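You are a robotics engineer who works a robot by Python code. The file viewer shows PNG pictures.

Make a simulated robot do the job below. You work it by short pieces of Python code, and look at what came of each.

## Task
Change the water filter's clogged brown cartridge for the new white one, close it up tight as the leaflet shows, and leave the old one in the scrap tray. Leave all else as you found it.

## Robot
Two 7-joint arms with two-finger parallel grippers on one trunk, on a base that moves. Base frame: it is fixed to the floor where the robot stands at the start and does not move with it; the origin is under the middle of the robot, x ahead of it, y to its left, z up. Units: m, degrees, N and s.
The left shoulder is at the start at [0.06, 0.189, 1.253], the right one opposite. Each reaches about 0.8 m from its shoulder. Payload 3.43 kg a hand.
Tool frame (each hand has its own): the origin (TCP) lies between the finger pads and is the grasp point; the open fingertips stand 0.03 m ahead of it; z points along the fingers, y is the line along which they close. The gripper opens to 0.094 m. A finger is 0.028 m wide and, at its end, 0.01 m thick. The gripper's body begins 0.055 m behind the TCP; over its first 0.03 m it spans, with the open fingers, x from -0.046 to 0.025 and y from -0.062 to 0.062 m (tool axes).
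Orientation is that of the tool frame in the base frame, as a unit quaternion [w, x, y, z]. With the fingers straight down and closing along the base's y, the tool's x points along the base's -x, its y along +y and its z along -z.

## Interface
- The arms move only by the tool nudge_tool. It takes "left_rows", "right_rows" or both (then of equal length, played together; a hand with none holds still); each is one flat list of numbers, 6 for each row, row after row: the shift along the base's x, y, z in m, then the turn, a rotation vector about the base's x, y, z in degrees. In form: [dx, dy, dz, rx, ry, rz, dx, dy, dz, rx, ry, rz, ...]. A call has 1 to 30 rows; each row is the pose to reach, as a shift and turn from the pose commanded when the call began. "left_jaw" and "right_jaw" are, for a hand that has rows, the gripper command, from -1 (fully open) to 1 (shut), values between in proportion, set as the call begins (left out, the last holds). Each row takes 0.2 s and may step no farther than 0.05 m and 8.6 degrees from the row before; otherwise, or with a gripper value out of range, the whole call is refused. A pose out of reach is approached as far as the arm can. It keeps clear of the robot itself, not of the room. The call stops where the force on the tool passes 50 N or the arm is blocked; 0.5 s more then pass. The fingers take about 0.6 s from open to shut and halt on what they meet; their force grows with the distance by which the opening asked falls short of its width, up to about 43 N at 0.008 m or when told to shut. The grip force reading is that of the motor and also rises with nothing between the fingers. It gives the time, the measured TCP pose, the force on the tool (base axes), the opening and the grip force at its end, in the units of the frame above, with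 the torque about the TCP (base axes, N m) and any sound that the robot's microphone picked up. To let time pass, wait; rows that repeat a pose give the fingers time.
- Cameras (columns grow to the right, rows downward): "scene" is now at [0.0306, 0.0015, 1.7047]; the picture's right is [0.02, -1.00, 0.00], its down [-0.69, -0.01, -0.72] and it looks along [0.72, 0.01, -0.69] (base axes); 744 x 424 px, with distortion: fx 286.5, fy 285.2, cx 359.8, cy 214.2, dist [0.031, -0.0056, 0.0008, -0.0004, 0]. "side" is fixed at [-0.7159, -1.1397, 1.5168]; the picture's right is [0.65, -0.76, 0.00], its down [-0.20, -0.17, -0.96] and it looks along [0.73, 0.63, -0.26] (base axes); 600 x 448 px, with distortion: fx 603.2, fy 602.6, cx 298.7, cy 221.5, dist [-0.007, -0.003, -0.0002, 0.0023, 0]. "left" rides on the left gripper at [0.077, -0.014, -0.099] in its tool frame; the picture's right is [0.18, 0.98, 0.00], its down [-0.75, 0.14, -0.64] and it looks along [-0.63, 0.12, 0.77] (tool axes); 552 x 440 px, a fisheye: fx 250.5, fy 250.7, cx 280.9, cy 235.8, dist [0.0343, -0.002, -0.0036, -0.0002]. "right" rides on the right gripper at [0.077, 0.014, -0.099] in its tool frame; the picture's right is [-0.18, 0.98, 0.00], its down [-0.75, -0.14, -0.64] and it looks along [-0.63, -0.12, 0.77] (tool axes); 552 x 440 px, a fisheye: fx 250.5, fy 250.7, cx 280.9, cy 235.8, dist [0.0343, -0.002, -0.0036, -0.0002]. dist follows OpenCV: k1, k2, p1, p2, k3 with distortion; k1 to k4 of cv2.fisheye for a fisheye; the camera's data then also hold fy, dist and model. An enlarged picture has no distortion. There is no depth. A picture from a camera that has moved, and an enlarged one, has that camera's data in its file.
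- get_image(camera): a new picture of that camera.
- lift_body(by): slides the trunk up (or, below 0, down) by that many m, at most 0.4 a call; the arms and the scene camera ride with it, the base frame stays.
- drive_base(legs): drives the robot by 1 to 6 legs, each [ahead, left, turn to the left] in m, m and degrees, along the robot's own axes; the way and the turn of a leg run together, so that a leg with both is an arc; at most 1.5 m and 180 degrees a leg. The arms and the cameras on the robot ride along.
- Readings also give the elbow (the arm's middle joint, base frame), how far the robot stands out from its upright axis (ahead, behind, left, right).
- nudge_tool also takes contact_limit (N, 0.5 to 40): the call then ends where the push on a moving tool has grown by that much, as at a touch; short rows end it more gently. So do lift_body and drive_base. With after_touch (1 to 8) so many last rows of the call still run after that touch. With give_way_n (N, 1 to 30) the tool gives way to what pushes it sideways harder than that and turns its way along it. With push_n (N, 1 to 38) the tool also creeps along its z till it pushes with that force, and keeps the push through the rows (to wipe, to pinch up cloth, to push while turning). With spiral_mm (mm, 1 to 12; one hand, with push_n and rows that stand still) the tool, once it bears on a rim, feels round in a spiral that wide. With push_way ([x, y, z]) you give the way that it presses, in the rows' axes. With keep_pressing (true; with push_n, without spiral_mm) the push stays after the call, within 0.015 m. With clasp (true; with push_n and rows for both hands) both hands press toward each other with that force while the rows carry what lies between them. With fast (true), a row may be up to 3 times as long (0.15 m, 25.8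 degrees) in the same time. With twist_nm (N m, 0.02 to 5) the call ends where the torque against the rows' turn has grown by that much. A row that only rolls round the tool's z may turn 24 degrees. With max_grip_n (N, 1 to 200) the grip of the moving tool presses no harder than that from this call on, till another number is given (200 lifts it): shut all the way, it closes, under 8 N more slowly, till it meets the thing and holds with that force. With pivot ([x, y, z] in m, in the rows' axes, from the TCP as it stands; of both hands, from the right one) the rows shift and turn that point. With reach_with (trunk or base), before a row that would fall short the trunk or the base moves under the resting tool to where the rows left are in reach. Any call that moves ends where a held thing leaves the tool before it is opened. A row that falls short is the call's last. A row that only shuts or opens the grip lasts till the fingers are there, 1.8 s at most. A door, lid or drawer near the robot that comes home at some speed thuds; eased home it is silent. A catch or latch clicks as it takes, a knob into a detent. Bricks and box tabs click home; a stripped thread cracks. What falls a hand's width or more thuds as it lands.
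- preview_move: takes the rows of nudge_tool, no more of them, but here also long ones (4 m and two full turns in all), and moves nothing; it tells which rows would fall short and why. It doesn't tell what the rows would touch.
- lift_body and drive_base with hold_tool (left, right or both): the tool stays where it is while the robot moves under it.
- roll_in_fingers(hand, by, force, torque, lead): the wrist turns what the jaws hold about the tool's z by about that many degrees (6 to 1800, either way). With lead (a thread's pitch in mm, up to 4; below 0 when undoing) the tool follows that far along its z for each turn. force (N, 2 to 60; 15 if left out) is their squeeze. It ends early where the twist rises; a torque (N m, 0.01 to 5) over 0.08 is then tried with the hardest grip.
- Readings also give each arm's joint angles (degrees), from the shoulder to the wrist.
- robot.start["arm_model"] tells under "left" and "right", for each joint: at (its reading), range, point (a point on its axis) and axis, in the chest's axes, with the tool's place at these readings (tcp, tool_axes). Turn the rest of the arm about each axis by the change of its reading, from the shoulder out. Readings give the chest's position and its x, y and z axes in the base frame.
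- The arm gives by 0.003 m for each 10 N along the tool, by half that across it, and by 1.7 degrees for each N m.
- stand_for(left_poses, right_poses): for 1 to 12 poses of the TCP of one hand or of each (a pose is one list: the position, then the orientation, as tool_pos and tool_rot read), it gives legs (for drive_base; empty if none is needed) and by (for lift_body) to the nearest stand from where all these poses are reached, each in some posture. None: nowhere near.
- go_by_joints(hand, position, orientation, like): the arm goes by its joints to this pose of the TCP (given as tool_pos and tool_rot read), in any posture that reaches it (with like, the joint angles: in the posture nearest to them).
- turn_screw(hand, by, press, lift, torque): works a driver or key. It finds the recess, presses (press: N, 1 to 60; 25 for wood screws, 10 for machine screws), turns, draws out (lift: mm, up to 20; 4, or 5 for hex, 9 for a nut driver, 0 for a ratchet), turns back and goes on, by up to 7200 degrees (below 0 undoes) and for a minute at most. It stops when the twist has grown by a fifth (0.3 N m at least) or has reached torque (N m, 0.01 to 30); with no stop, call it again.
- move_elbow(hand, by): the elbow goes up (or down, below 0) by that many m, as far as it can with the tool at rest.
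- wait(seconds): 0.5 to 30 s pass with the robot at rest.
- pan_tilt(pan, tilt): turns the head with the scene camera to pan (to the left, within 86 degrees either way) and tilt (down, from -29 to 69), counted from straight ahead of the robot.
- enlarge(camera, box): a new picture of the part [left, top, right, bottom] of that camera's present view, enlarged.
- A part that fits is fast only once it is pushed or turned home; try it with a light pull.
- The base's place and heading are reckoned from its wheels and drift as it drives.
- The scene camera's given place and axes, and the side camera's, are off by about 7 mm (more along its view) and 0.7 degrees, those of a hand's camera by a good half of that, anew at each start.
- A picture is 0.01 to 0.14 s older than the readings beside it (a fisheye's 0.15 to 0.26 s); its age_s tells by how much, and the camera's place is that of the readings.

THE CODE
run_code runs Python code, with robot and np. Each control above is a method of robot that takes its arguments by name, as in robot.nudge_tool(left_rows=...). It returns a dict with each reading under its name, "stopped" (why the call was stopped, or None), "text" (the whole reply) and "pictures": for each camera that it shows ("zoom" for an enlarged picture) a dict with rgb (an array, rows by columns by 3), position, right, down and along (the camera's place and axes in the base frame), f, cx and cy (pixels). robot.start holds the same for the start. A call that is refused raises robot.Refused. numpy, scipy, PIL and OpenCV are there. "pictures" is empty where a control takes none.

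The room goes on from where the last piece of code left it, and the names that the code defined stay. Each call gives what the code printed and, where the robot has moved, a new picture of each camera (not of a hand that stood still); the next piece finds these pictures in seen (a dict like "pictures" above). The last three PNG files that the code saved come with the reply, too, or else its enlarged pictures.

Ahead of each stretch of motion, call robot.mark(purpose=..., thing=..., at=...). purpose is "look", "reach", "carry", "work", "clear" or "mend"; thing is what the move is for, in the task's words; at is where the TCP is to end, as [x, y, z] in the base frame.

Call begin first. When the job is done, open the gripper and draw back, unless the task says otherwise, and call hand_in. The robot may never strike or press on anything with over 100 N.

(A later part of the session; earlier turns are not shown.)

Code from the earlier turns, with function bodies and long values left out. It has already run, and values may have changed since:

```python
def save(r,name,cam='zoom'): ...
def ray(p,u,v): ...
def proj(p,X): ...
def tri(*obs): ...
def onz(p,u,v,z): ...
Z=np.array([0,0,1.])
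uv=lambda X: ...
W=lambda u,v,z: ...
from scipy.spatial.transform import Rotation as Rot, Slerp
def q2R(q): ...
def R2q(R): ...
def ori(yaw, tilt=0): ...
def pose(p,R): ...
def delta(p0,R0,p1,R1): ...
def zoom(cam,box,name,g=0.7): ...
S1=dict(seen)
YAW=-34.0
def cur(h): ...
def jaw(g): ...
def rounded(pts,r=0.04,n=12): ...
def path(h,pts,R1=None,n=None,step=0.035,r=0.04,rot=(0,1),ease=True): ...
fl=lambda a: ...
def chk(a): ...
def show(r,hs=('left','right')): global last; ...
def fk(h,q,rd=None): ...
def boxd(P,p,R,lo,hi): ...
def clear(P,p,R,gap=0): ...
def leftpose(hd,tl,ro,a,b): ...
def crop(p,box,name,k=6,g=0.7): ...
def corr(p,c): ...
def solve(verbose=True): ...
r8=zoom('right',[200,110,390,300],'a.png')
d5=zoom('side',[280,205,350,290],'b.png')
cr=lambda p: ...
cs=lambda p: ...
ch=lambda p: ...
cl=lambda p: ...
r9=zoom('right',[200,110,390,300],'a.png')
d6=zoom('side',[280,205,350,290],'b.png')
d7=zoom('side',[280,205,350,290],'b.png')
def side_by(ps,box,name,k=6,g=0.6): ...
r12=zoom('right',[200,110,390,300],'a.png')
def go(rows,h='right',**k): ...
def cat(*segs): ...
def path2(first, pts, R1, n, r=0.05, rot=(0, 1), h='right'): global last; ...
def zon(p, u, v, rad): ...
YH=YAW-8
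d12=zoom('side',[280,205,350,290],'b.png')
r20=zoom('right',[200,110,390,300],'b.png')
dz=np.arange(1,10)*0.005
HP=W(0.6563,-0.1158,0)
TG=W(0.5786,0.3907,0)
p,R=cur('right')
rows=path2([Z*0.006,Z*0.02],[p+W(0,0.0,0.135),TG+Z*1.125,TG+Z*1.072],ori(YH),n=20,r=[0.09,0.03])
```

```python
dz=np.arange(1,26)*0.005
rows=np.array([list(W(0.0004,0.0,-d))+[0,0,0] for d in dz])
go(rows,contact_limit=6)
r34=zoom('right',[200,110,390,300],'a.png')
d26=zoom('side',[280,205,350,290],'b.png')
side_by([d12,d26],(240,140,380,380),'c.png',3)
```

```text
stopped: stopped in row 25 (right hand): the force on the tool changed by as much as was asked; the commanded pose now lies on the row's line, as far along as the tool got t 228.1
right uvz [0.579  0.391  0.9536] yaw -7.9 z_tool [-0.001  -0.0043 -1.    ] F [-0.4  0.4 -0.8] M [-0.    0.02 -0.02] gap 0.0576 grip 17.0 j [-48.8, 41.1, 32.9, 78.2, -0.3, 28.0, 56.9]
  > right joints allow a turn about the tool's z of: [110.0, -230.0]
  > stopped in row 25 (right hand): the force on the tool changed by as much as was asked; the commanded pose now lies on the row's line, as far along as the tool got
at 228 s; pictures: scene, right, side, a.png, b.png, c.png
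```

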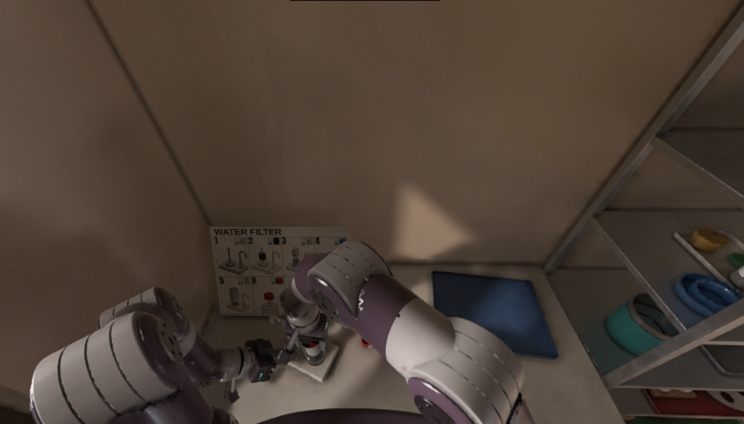

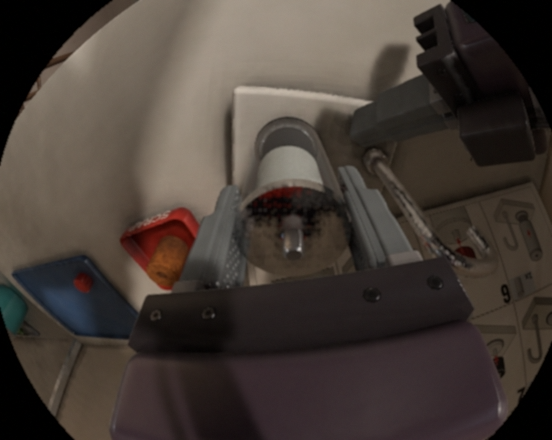

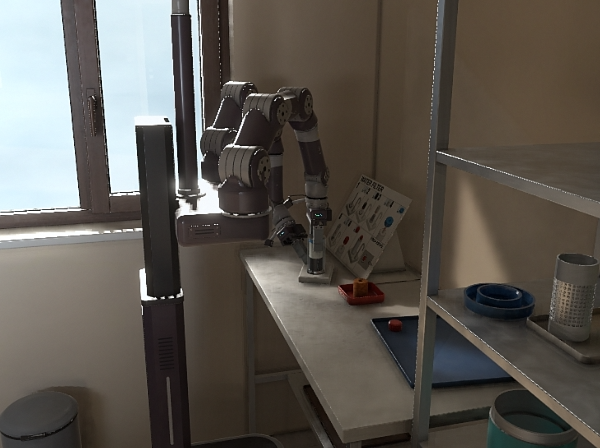

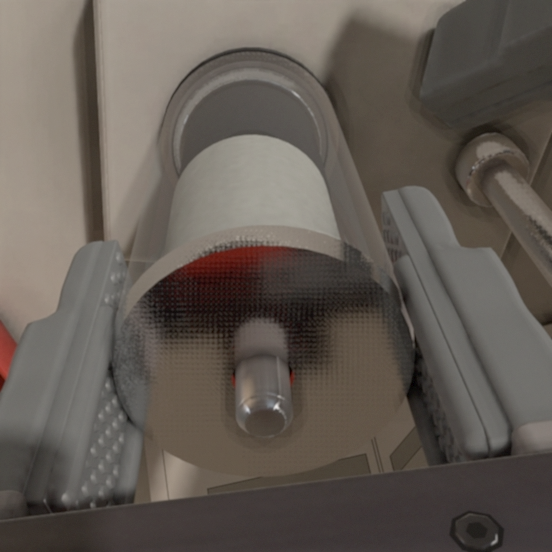

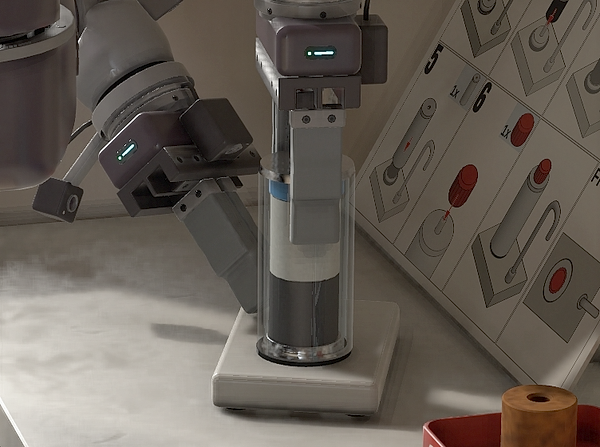

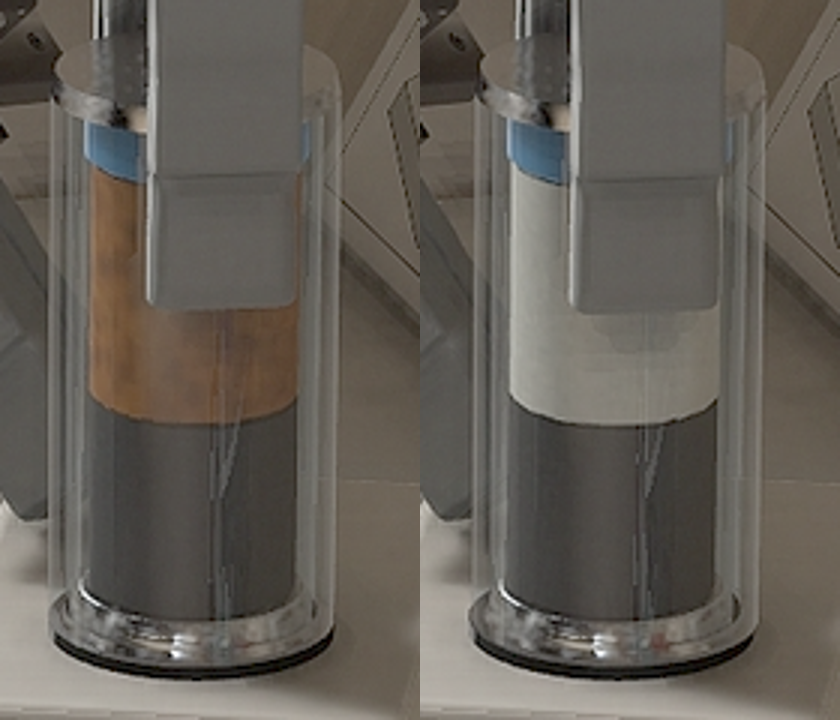

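```python
CP=onz(cr(r20 if False else S1['right']),0,0,0) if False else None
CAPP=W(0.6697,-0.022,0)
robot.mark(purpose='clear',thing='clear housing',at=fl(cur('right')[0]+Z*0.07))
show(robot.nudge_tool(right_rows=[0.]*6*2,right_jaw=jaw(0.074)),['right'])
p,R=cur('right')
rows=path2([Z*0.01,Z*0.03,Z*0.052],[p+Z*0.085,CAPP+Z*0.95,CAPP+Z*0.886],ori(YAW+85),n=16,r=[0.025,0.06],rot=(0.05,0.9))
print(chk(rows))
for w in rows: print(uv(p+w[:3]),w[5].round())
robot.mark(purpose='reach',thing='red cap',at=fl(CAPP+Z*0.857))
go(rows)
r35=zoom('right',[200,110,390,300],'a.png')
d27=zoom('side',[295,215,340,280],'b.png')
```

```text
stopped: None t 228.8
right uvz [0.5787 0.3901 0.9539] yaw -7.9 z_tool [-0.001  -0.0043 -1.    ] F [-0.1  0.8  0. ] M [-0.02 -0.03  0.03] gap 0.0735 grip 0.1 j [-48.9, 41.1, 32.9, 78.3, -0.3, 27.9, 57.1]
  > right joints allow a turn about the tool's z of: [110.0, -230.0]
(19, np.float64(0.03886324547477444), np.float64(6.8340950813734995))
[0.5787 0.3901 0.9639] 0.0
[0.5787 0.3901 0.9839] 0.0
[0.5787 0.3901 1.0059] 0.0
[0.579  0.3887 1.0241] 1.0
[0.5831 0.3703 1.0344] 8.0
[0.589  0.3437 1.0289] 15.0
[0.5956 0.3135 1.0224] 22.0
[0.6029 0.2806 1.0153] 29.0
[0.6106 0.2455 1.0077] 36.0
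[0.6187 0.2091 0.9999] 42.0
[0.6269 0.172  0.9918] 49.0
[0.6351 0.1348 0.9838] 56.0
[0.6431 0.0984 0.976 ] 63.0
[0.6509 0.0633 0.9684] 70.0
[0.6581 0.0305 0.9611] 77.0
[0.6643 0.0026 0.9481] 83.0
[ 0.6681 -0.0146  0.9268] 90.0
[ 0.6695 -0.021   0.9043] 93.0
[ 0.6697 -0.022   0.886 ] 93.0
stopped: None t 233.2
right uvz [ 0.6707 -0.023   0.8856] yaw 84.8 z_tool [-0.0017  0.001  -1.    ] F [-0.6  0.3  0. ] M [ 0.01 -0.03 -0.01] gap 0.0735 grip 0.0 j [14.3, 45.6, 39.3, 79.2, 0.0, 16.0, -99.2]
  > right joints allow a turn about the tool's z of: [270.0, -70.0]
at 233 s; pictures: scene, right, side, a.png, b.png
```

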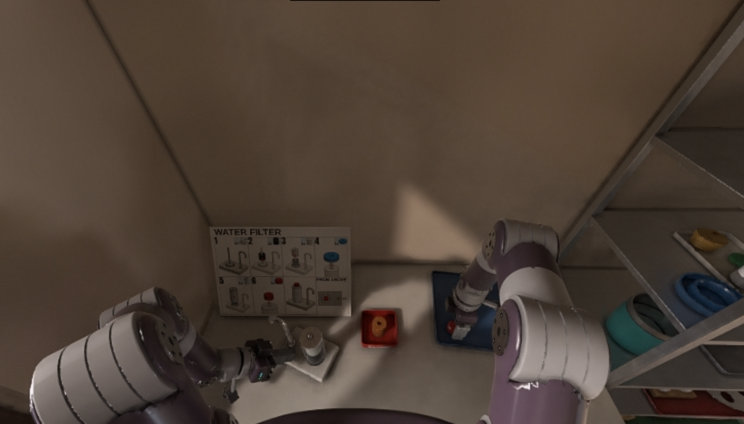

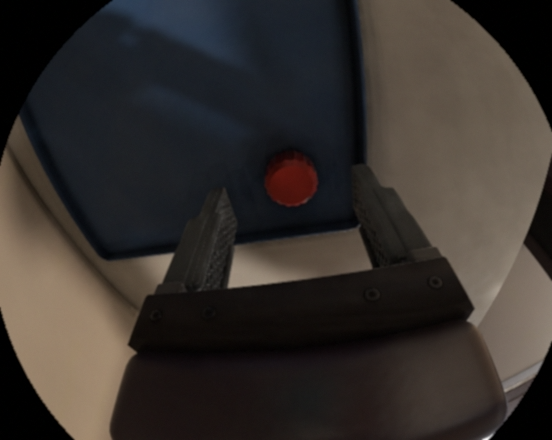

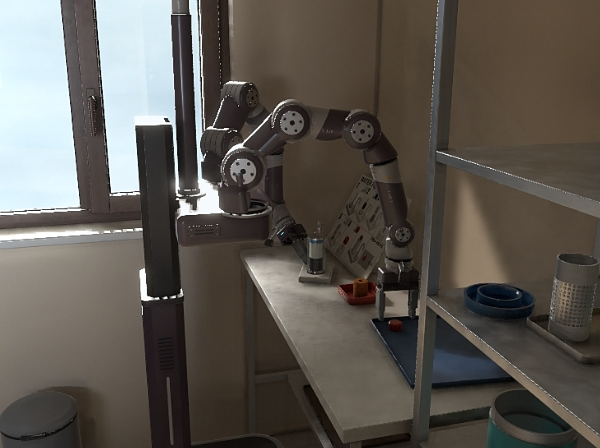

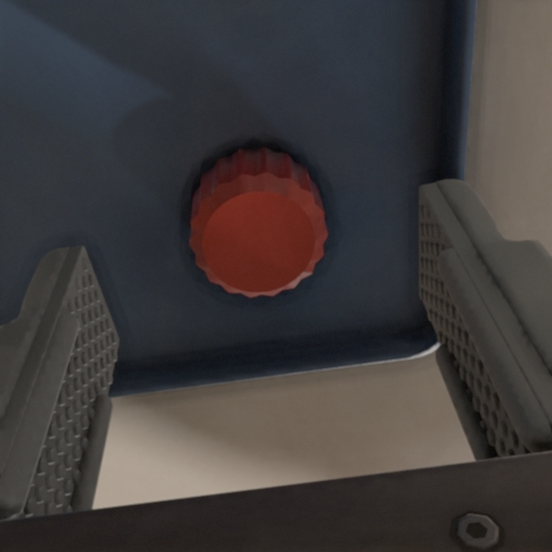

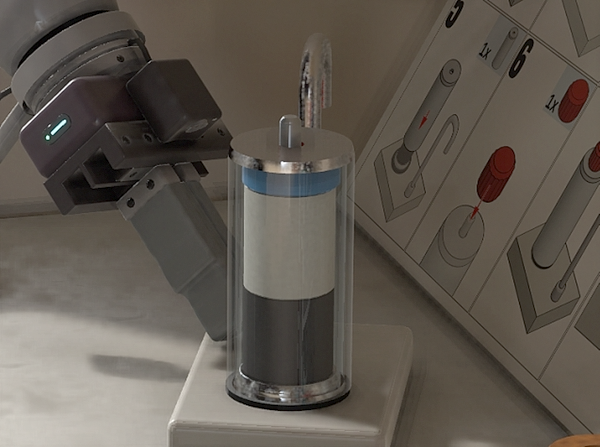

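```python
C,P=solve(False)
X=onz(cr(r35),258,243,0.845);print(uv(X),np.linalg.norm(onz(cr(r35),202,245,0.845)-onz(cr(r35),315,241,0.845)),np.linalg.norm(onz(cr(r8),195,309,0.9832)-onz(cr(r8),327,305,0.9832)))
CAPP=X*[1,1,0]
rows=path('right',[CAPP+Z*0.8575],ori(YAW+85),n=3)
go(np.vstack([rows,rows[-1:]]),right_jaw=jaw(0.052))
show(robot.nudge_tool(right_rows=[0.]*6*2,right_jaw=1.0,max_grip_n=30),['right'])
r36=zoom('right',[200,110,390,300],'a.png')
side_by([r9,r12,r36],(160,170,360,380),'b.png',2)
```

```text
[ 0.669  -0.0212  0.845 ] 0.028077392420170152 0.028417118848590963
stopped: None t 235.4
right uvz [ 0.6674 -0.0215  0.8581] yaw 84.9 z_tool [-0.0034  0.002  -1.    ] F [ 0.3 -0.1 -0.1] M [-0.01  0.03  0.01] gap 0.0514 grip 0.1 j [14.1, 50.6, 39.6, 75.9, 0.6, 14.2, -99.6]
  > right joints allow a turn about the tool's z of: [270.0, -70.0]
stopped: None t 236.8
right uvz [ 0.6677 -0.0214  0.8581] yaw 84.9 z_tool [-0.0052  0.003  -1.    ] F [-0.4 -0.3  1.6] M [-0.01 -0.02 -0.03] gap 0.0323 grip 25.9 j [14.1, 50.7, 39.5, 75.8, 0.7, 14.4, -99.7]
  > right joints allow a turn about the tool's z of: [270.0, -70.0]
at 237 s; pictures: scene, right, side, a.png, b.png
```

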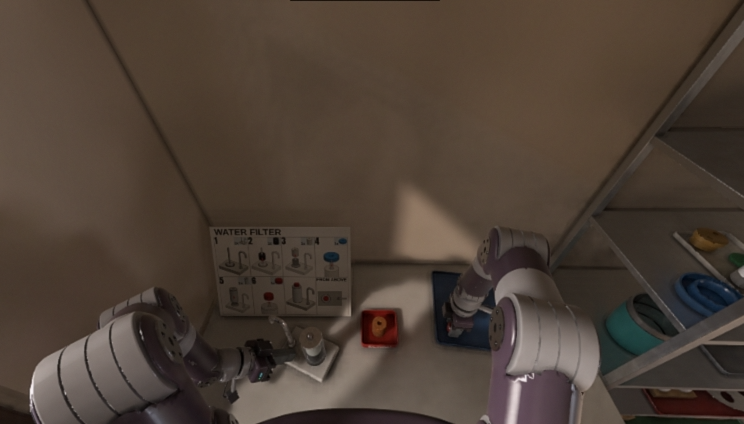

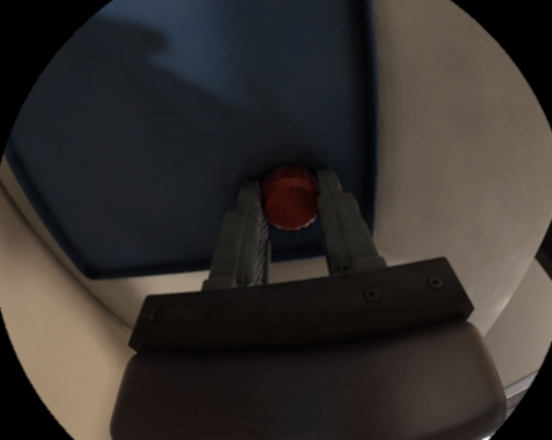

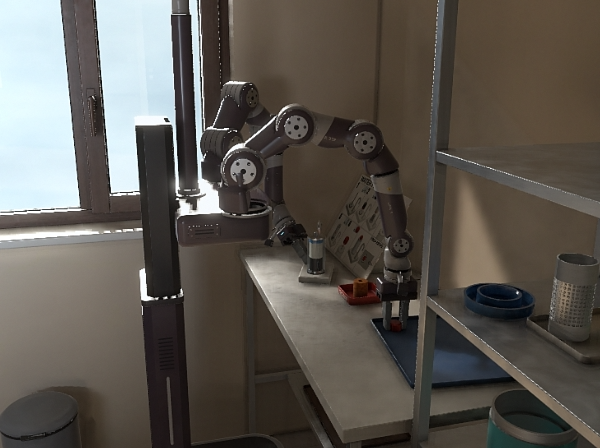

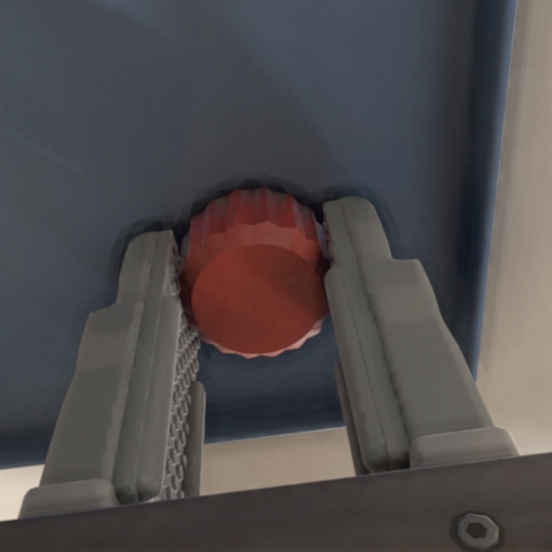

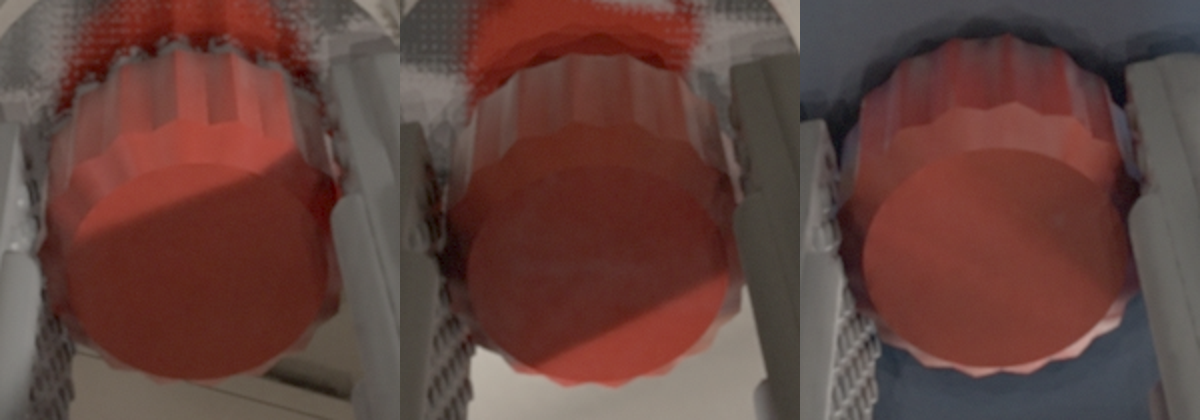

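```python
TG=W(0.5786,0.3907,0)
robot.mark(purpose='carry',thing='red cap, onto the rod',at=fl(TG+Z*1.002))
p,R=cur('right')
rows=path2([Z*0.006,Z*0.02],[p+W(0,0.005,0.11),TG+Z*1.058,TG+Z*1.016],ori(YAW+175),n=16,r=[0.07,0.04],rot=(0,0.9))
print(chk(rows))
for w in rows: print(uv(p+w[:3]),w[5].round())
go(np.vstack([rows,rows[-1:]]))
r37=zoom('right',[200,110,390,300],'a.png')
d28=zoom('side',[295,205,340,255],'b.png')
s8=zoom('scene',[285,305,345,365],'c.png')
```

```text
(18, np.float64(0.04055303435844434), np.float64(6.255126716332614))
[ 0.6677 -0.0214  0.8641] 0.0
[ 0.6677 -0.0214  0.8781] 0.0
[ 0.6677 -0.0203  0.8973] 6.0
[ 0.6672 -0.0168  0.9215] 13.0
[ 0.665  -0.0052  0.948 ] 19.0
[0.6601 0.0181 0.9703] 25.0
[0.653  0.0508 0.9829] 31.0
[0.645  0.0874 0.991 ] 38.0
[0.6367 0.1254 0.9994] 44.0
[0.6282 0.1641 1.008 ] 50.0
[0.6197 0.2028 1.0165] 56.0
[0.6114 0.2408 1.0249] 63.0
[0.6034 0.2773 1.033 ] 69.0
[0.5959 0.3117 1.0406] 75.0
[0.589  0.3431 1.0475] 81.0
[0.5829 0.3712 1.0504] 88.0
[0.5791 0.3882 1.0349] 90.0
[0.5786 0.3907 1.016 ] 90.0
stopped: None t 241.5
right uvz [0.5794 0.3928 1.0157] yaw 174.8 z_tool [ 0.0029  0.0049 -1.    ] F [-0.4  1.  -0.8] M [ 0.01 -0.    0.01] gap 0.0323 grip 26.3 j [-48.9, 32.6, 30.7, 82.6, 0.1, 33.7, -126.2]
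  > right joints allow a turn about the tool's z of: [290.0, -40.0]
at 242 s; pictures: scene, right, side, a.png, b.png, c.png
```

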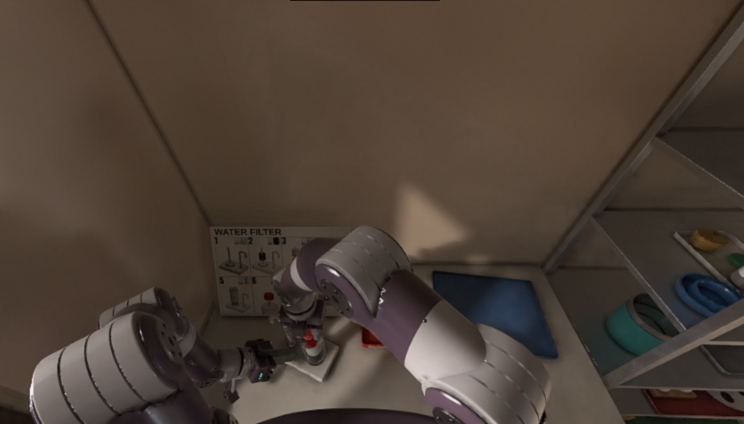

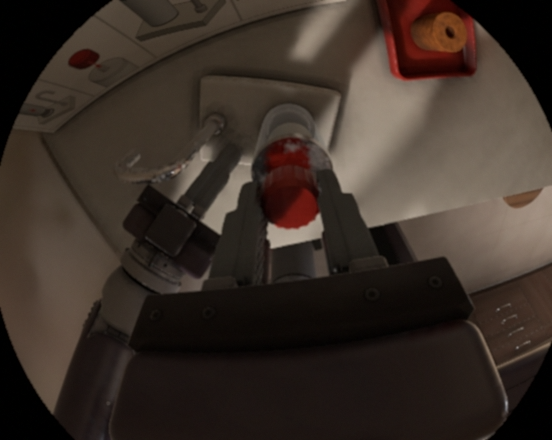

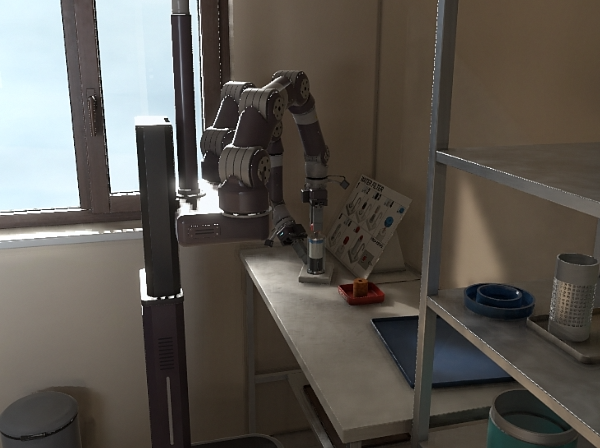

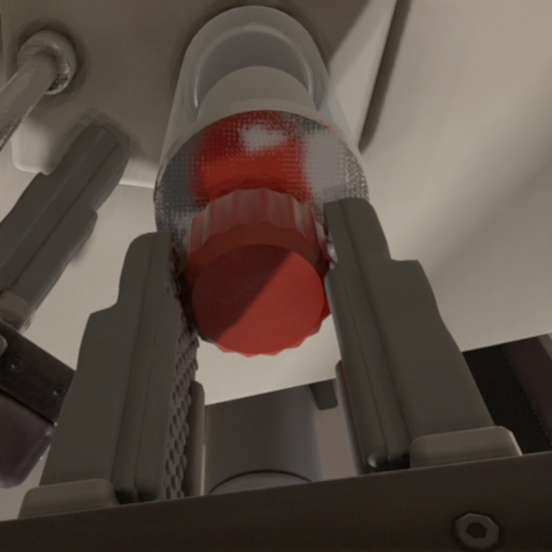

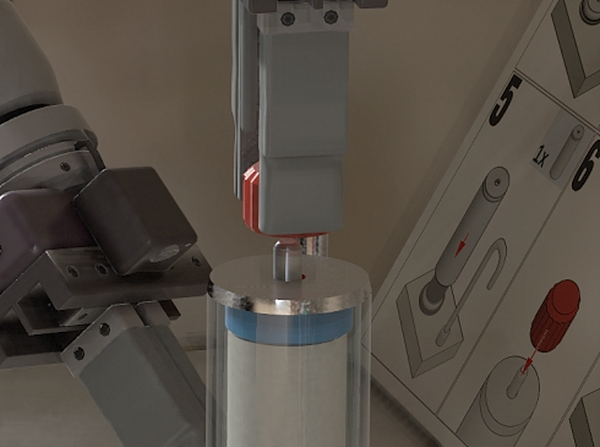

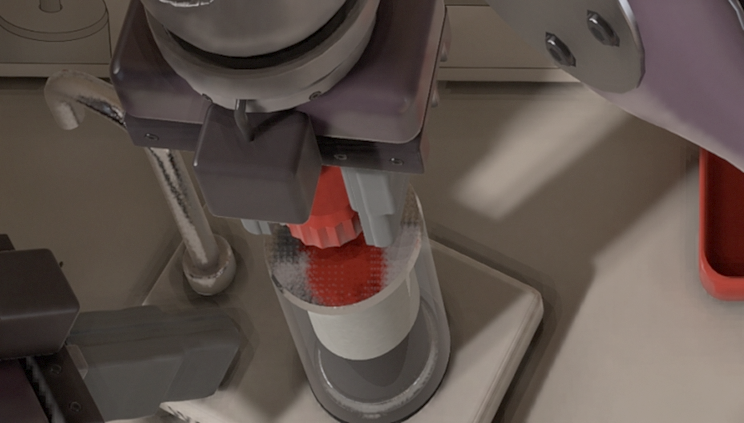

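```python
p,R=cur('right')
rv=(ori(YAW+175)*R.inv()).as_rotvec(degrees=True)*0.5
c=W(-0.0016,-0.0019,0)
rows=np.array([list(c*f-Z*d)+list(rv*f) for f,d in [(1,0.001),(1,0.003),(1,0.006),(1,0.009),(1,0.012),(1,0.015),(1,0.018),(1,0.021)]])
go(rows,contact_limit=4)
r38=zoom('right',[200,110,390,300],'a.png')
d29=zoom('side',[295,205,340,255],'b.png')
print(zon(cs(d29),290,240,0))
```

```text
stopped: stopped in row 7 (right hand): the force on the tool changed by as much as was asked; the commanded pose now lies on the row's line, as far along as the tool got t 243.4
right uvz [0.5776 0.3904 1.0026] yaw 175.4 z_tool [ 0.0034  0.0029 -1.    ] F [-0.8  1.7 -0.9] M [ 0.03  0.04 -0.01] gap 0.0323 grip 25.9 j [-48.9, 33.7, 31.5, 82.5, 0.2, 32.0, -126.7]
  > right joints allow a turn about the tool's z of: [290.0, -40.0]
  > stopped in row 7 (right hand): the force on the tool changed by as much as was asked; the commanded pose now lies on the row's line, as far along as the tool got
0.9753981058826434
at 243 s; pictures: scene, right, side, a.png, b.png
```

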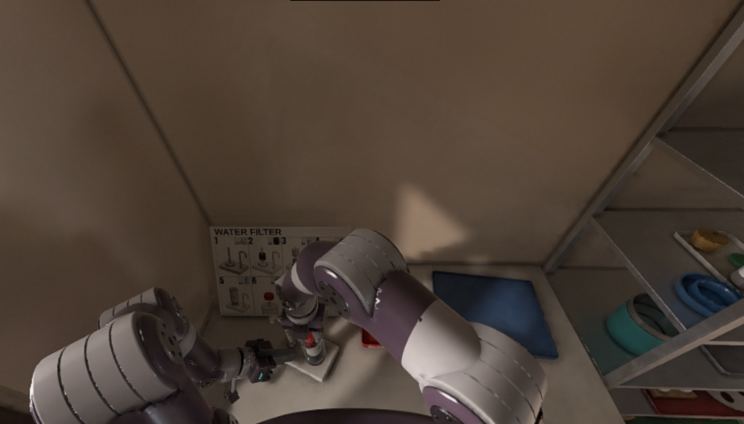

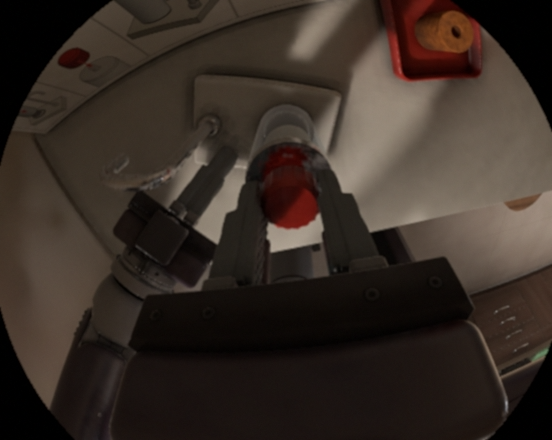

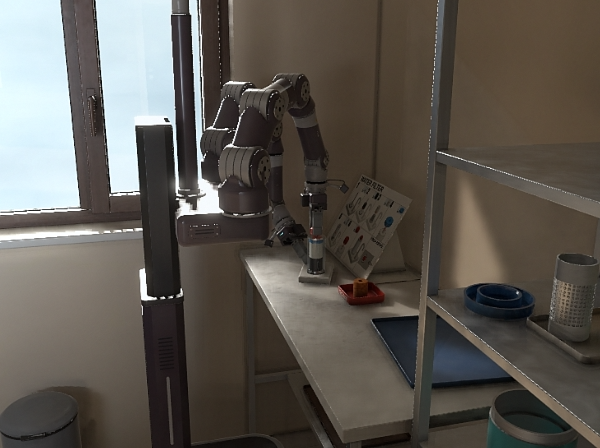

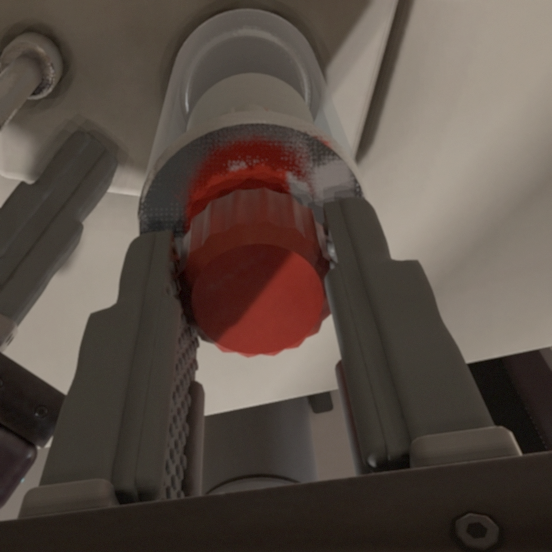

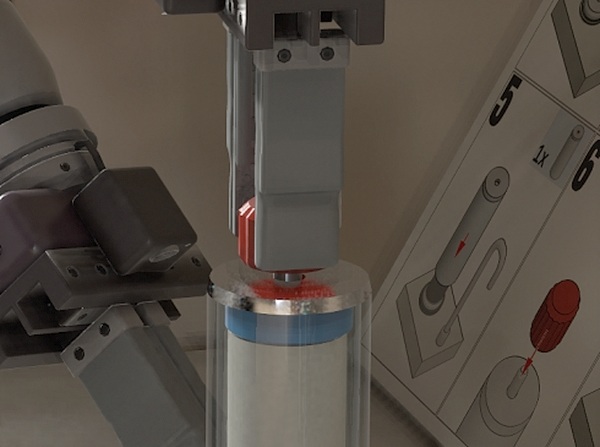

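```python
robot.mark(purpose='work',thing='red cap, screwing it down tight',at=fl(W(0.5786,0.3907,0.996)))
ang=[-8]+list(-np.arange(1,13)*20.0-5)
rows=np.array([[0,0,0,0,0,a] for a in ang])
print(robot.preview_move(right_rows=fl(rows))['text'])
show(robot.nudge_tool(right_rows=fl(rows),push_n=4,twist_nm=0.3))
r39=zoom('right',[200,110,390,300],'a.png')
d30=zoom('side',[295,205,340,255],'b.png')
side_by([d29,d30],(200,170,380,330),'c.png',3)
```

```text
every row is in reach
stopped: None t 246.7
left uvz [0.5653 0.4719 0.8758] yaw -51.7 z_tool [ 0.3526 -0.6514 -0.6719] F [ 0.2  1.3 16.1] M [-0.11 -0.17 -0.02] gap 0.0 grip 33.9 j [39.3, 32.3, 84.7, 62.7, 79.0, 47.9, -165.1]
right uvz [0.5796 0.3896 1.0025] yaw -70.0 z_tool [ 0.0032 -0.0031 -1.    ] F [ 4.3 -4.9  3.9] M [-0.09 -0.01 -0.02] gap 0.0323 grip 25.6 j [-48.8, 34.0, 31.7, 81.8, -0.3, 32.5, 118.8]
  > right joints allow a turn about the tool's z of: [50.0, -290.0]
at 247 s; pictures: scene, right, side, a.png, b.png, c.png
```

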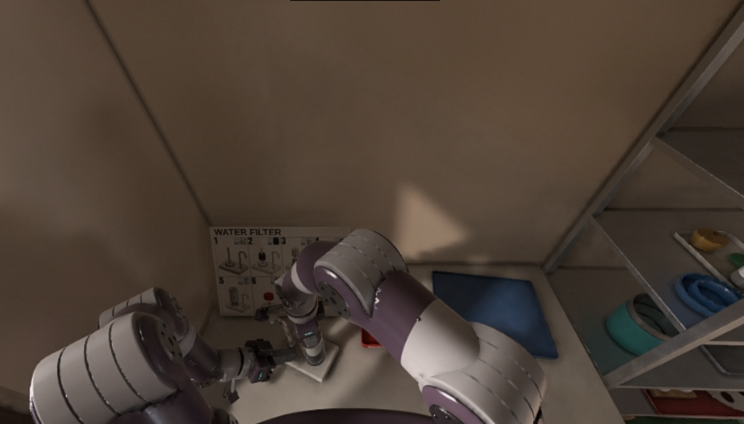

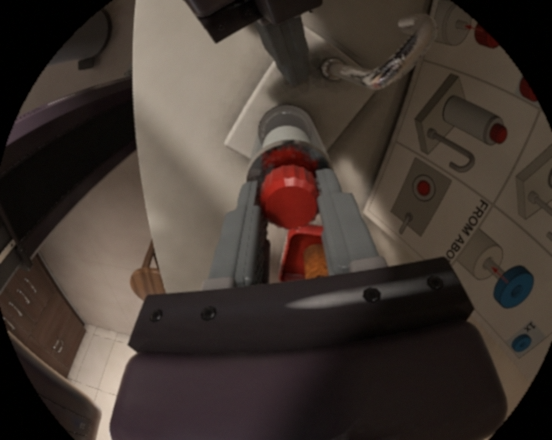

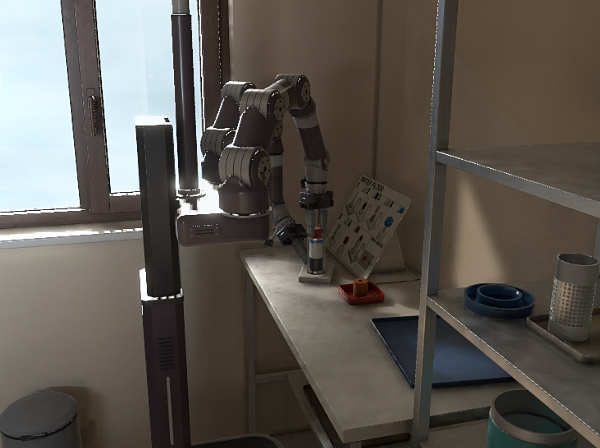

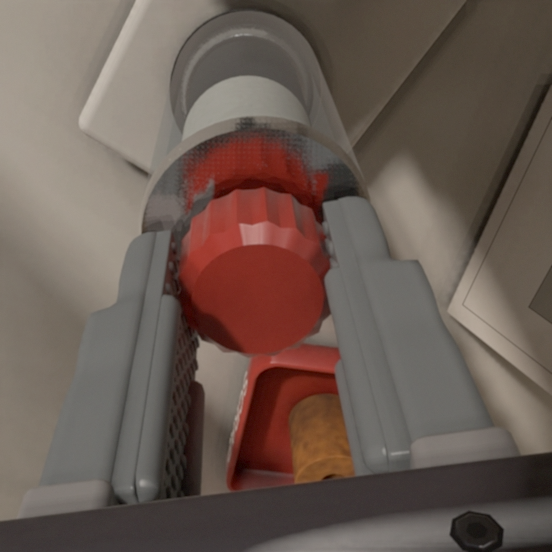

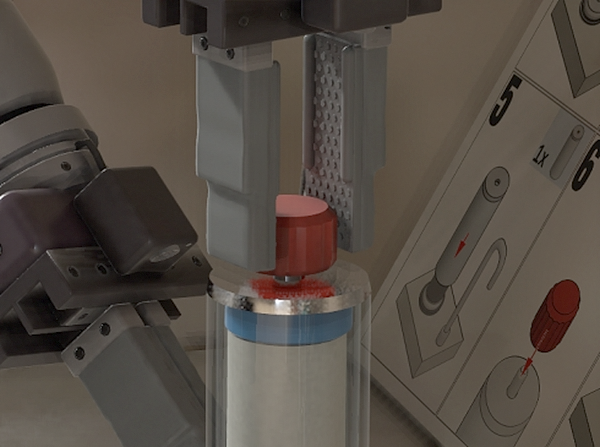

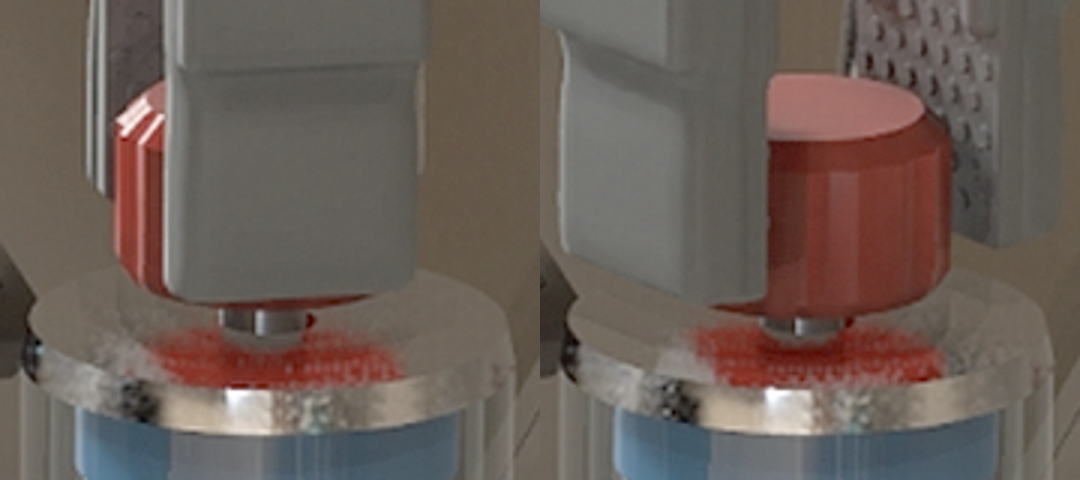

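```python
r=robot.roll_in_fingers(hand='right',by=1030,force=20,lead=1.5)
show(r)
r40=zoom('right',[200,110,390,300],'a.png')
d31=zoom('side',[295,205,340,255],'b.png')
d32=zoom('side',[280,205,350,290],'c.png')
side_by([d6,d7,d32],(255,110,345,205),'c.png',5)
```

```text
stopped: None t 312.1
left uvz [0.5652 0.4721 0.8757] yaw -51.8 z_tool [ 0.3514 -0.6547 -0.6692] F [-0.1 -0.6 16.9] M [-0.14 -0.19  0.  ] gap 0.0 grip 32.6 j [39.3, 32.3, 84.7, 62.7, 79.1, 47.9, -165.1]
right uvz [0.5789 0.3895 0.9992] yaw -20.2 z_tool [-0.0138  0.0144 -0.9998] F [ 0.7  0.8 -0.2] M [-0.01  0.01 -0.01] gap 0.0503 grip 0.1 j [-48.3, 34.7, 31.4, 82.0, 2.2, 31.7, 66.4]
  > fingers rolled: 1030.0
  > strokes: 7
at 312 s; pictures: scene, right, side, a.png, b.png, c.png
```

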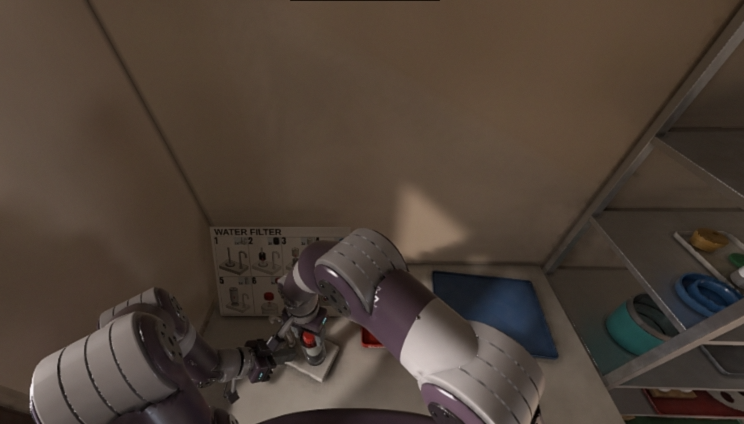

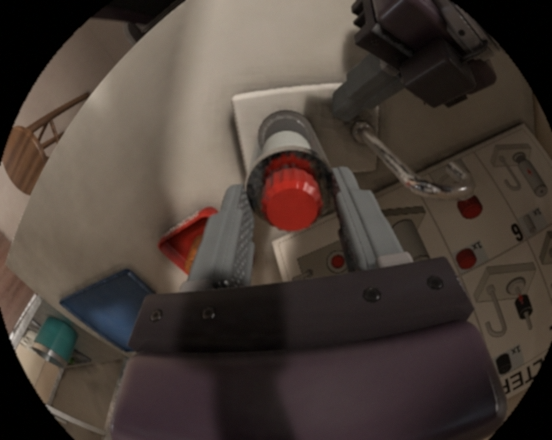

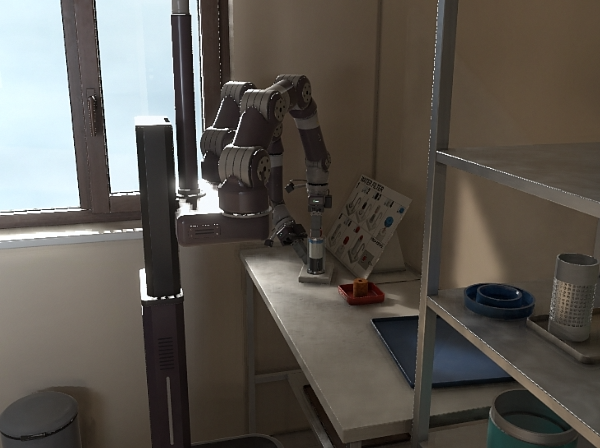

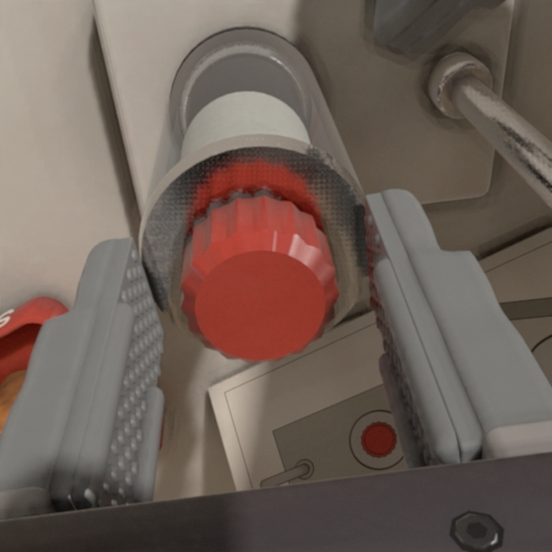

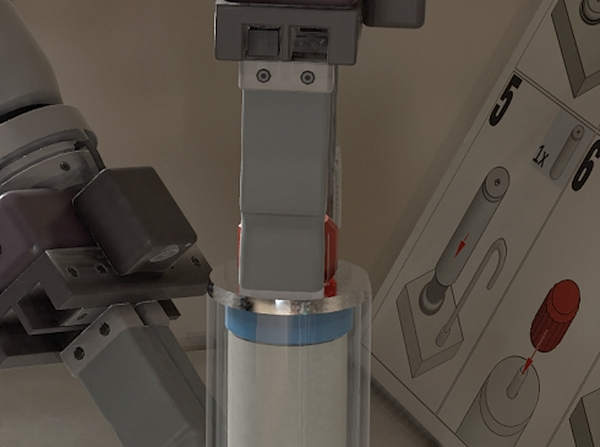

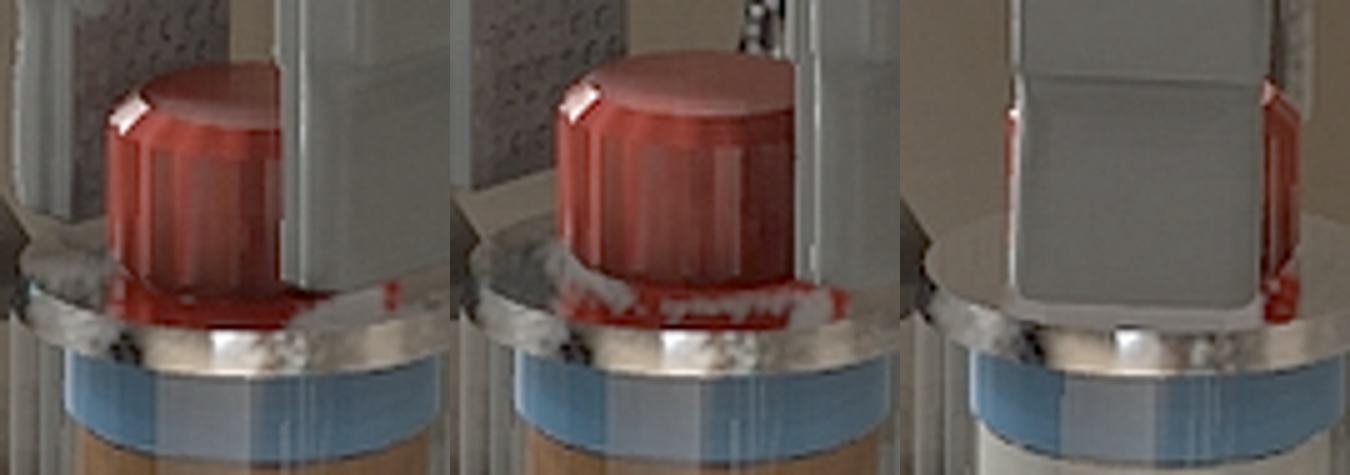

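```python
print(uv(onz(cr(r40),261,306,0.985)))
p,R=cur('right')
Rt=ori(YAW-20.2); fix=(Rt*R.inv()); d=W(0.5789,0.3906,0.9982)-p
rows=[]
for i,a in enumerate([7,28,50,72,94,116,138,160,182,204,220]):
    Ri=Rot.from_euler('z',a,degrees=True)*fix
    rv=Ri.as_rotvec(degrees=True)
    if a>180: n=np.linalg.norm(rv); rv=-rv/n*(360-n)
    rows.append(list(d)+list(rv))
rows=np.array(rows); print(rows.round(4))
t=robot.preview_move(right_rows=fl(rows))['text'];print(t)
assert t.startswith('every')
show(robot.nudge_tool(right_rows=fl(rows)),['right'])
```

```text
[0.5784 0.3906 0.985 ]
[[  0.0006   0.0009  -0.001   -1.1165  -0.2633   6.9553]
 [  0.0006   0.0009  -0.001   -1.0596  -0.4667  27.9546]
 [  0.0006   0.0009  -0.001   -0.9722  -0.6749  49.9538]
 [  0.0006   0.0009  -0.001   -0.8547  -0.878   71.953 ]
 [  0.0006   0.0009  -0.001   -0.7045  -1.0754  93.9521]
 [  0.0006   0.0009  -0.001   -0.5176  -1.2665 115.951 ]
 [  0.0006   0.0009  -0.001   -0.2879  -1.4502 137.9498]
 [  0.0006   0.0009  -0.001   -0.0065  -1.625  159.9483]
 [  0.0006   0.0009  -0.001    0.3402  -1.7885 181.9463]
 [  0.0006   0.0009  -0.001    0.7736  -1.937  203.9436]
 [  0.0006   0.0009  -0.001    1.1625  -2.0323 219.941 ]]
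every row is in reach
stopped: None t 314.9
right uvz [0.5789 0.3924 0.9968] yaw 200.2 z_tool [-0.0045  0.0044 -1.    ] F [-0.1 -0.8  0.3] M [-0.02 -0.    0.02] gap 0.0503 grip 0.1 j [-48.8, 35.0, 31.5, 81.5, 0.7, 32.0, -152.2]
  > right joints allow a turn about the tool's z of: [320.0, -20.0]
at 315 s; pictures: scene, right, side
```

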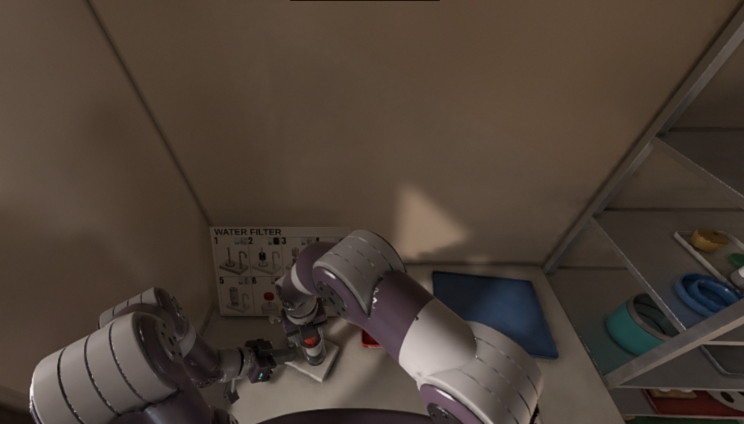

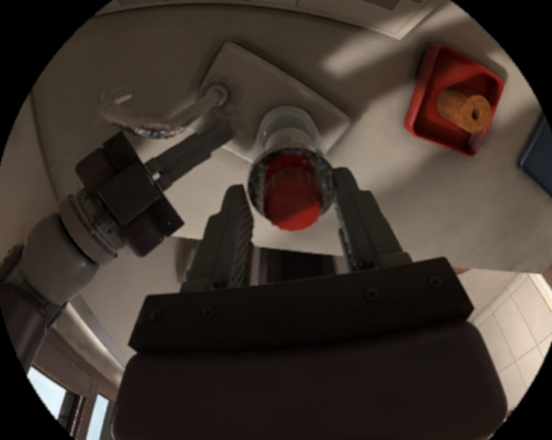

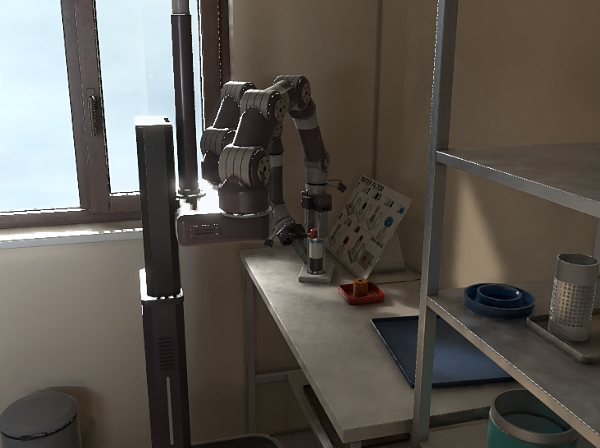

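```python
d33=zoom('side',[280,205,350,290],'a.png')
r=robot.roll_in_fingers(hand='right',by=800,force=20,lead=1.5,torque=0.6)
show(r)
r41=zoom('right',[200,110,390,300],'a.png')
d34=zoom('side',[280,205,350,290],'b.png')
side_by([d5,d33,d34],(255,110,345,205),'c.png',5)
```

```text
stopped: the twist at the wrist rose to the torque asked for t 351.0
left uvz [0.5651 0.4721 0.8758] yaw -51.7 z_tool [ 0.353 -0.65  -0.673] F [-2.7  1.5 15.5] M [-0.09 -0.14  0.02] gap 0.0 grip 32.8 j [39.1, 32.1, 84.8, 62.7, 79.1, 47.7, -164.9]
right uvz [0.5784 0.391  0.9986] yaw 77.8 z_tool [ 0.  0. -1.] F [-0.1 -0.3 -0.5] M [-0.    0.02 -0.01] gap 0.0508 grip 0.0 j [-48.9, 34.8, 31.2, 82.1, 0.1, 32.0, -29.0]
  > fingers rolled: 354.0
  > strokes: 5
  > stopped: the twist at the wrist rose to the torque asked for
at 351 s; pictures: scene, right, side, a.png, b.png, c.png
```

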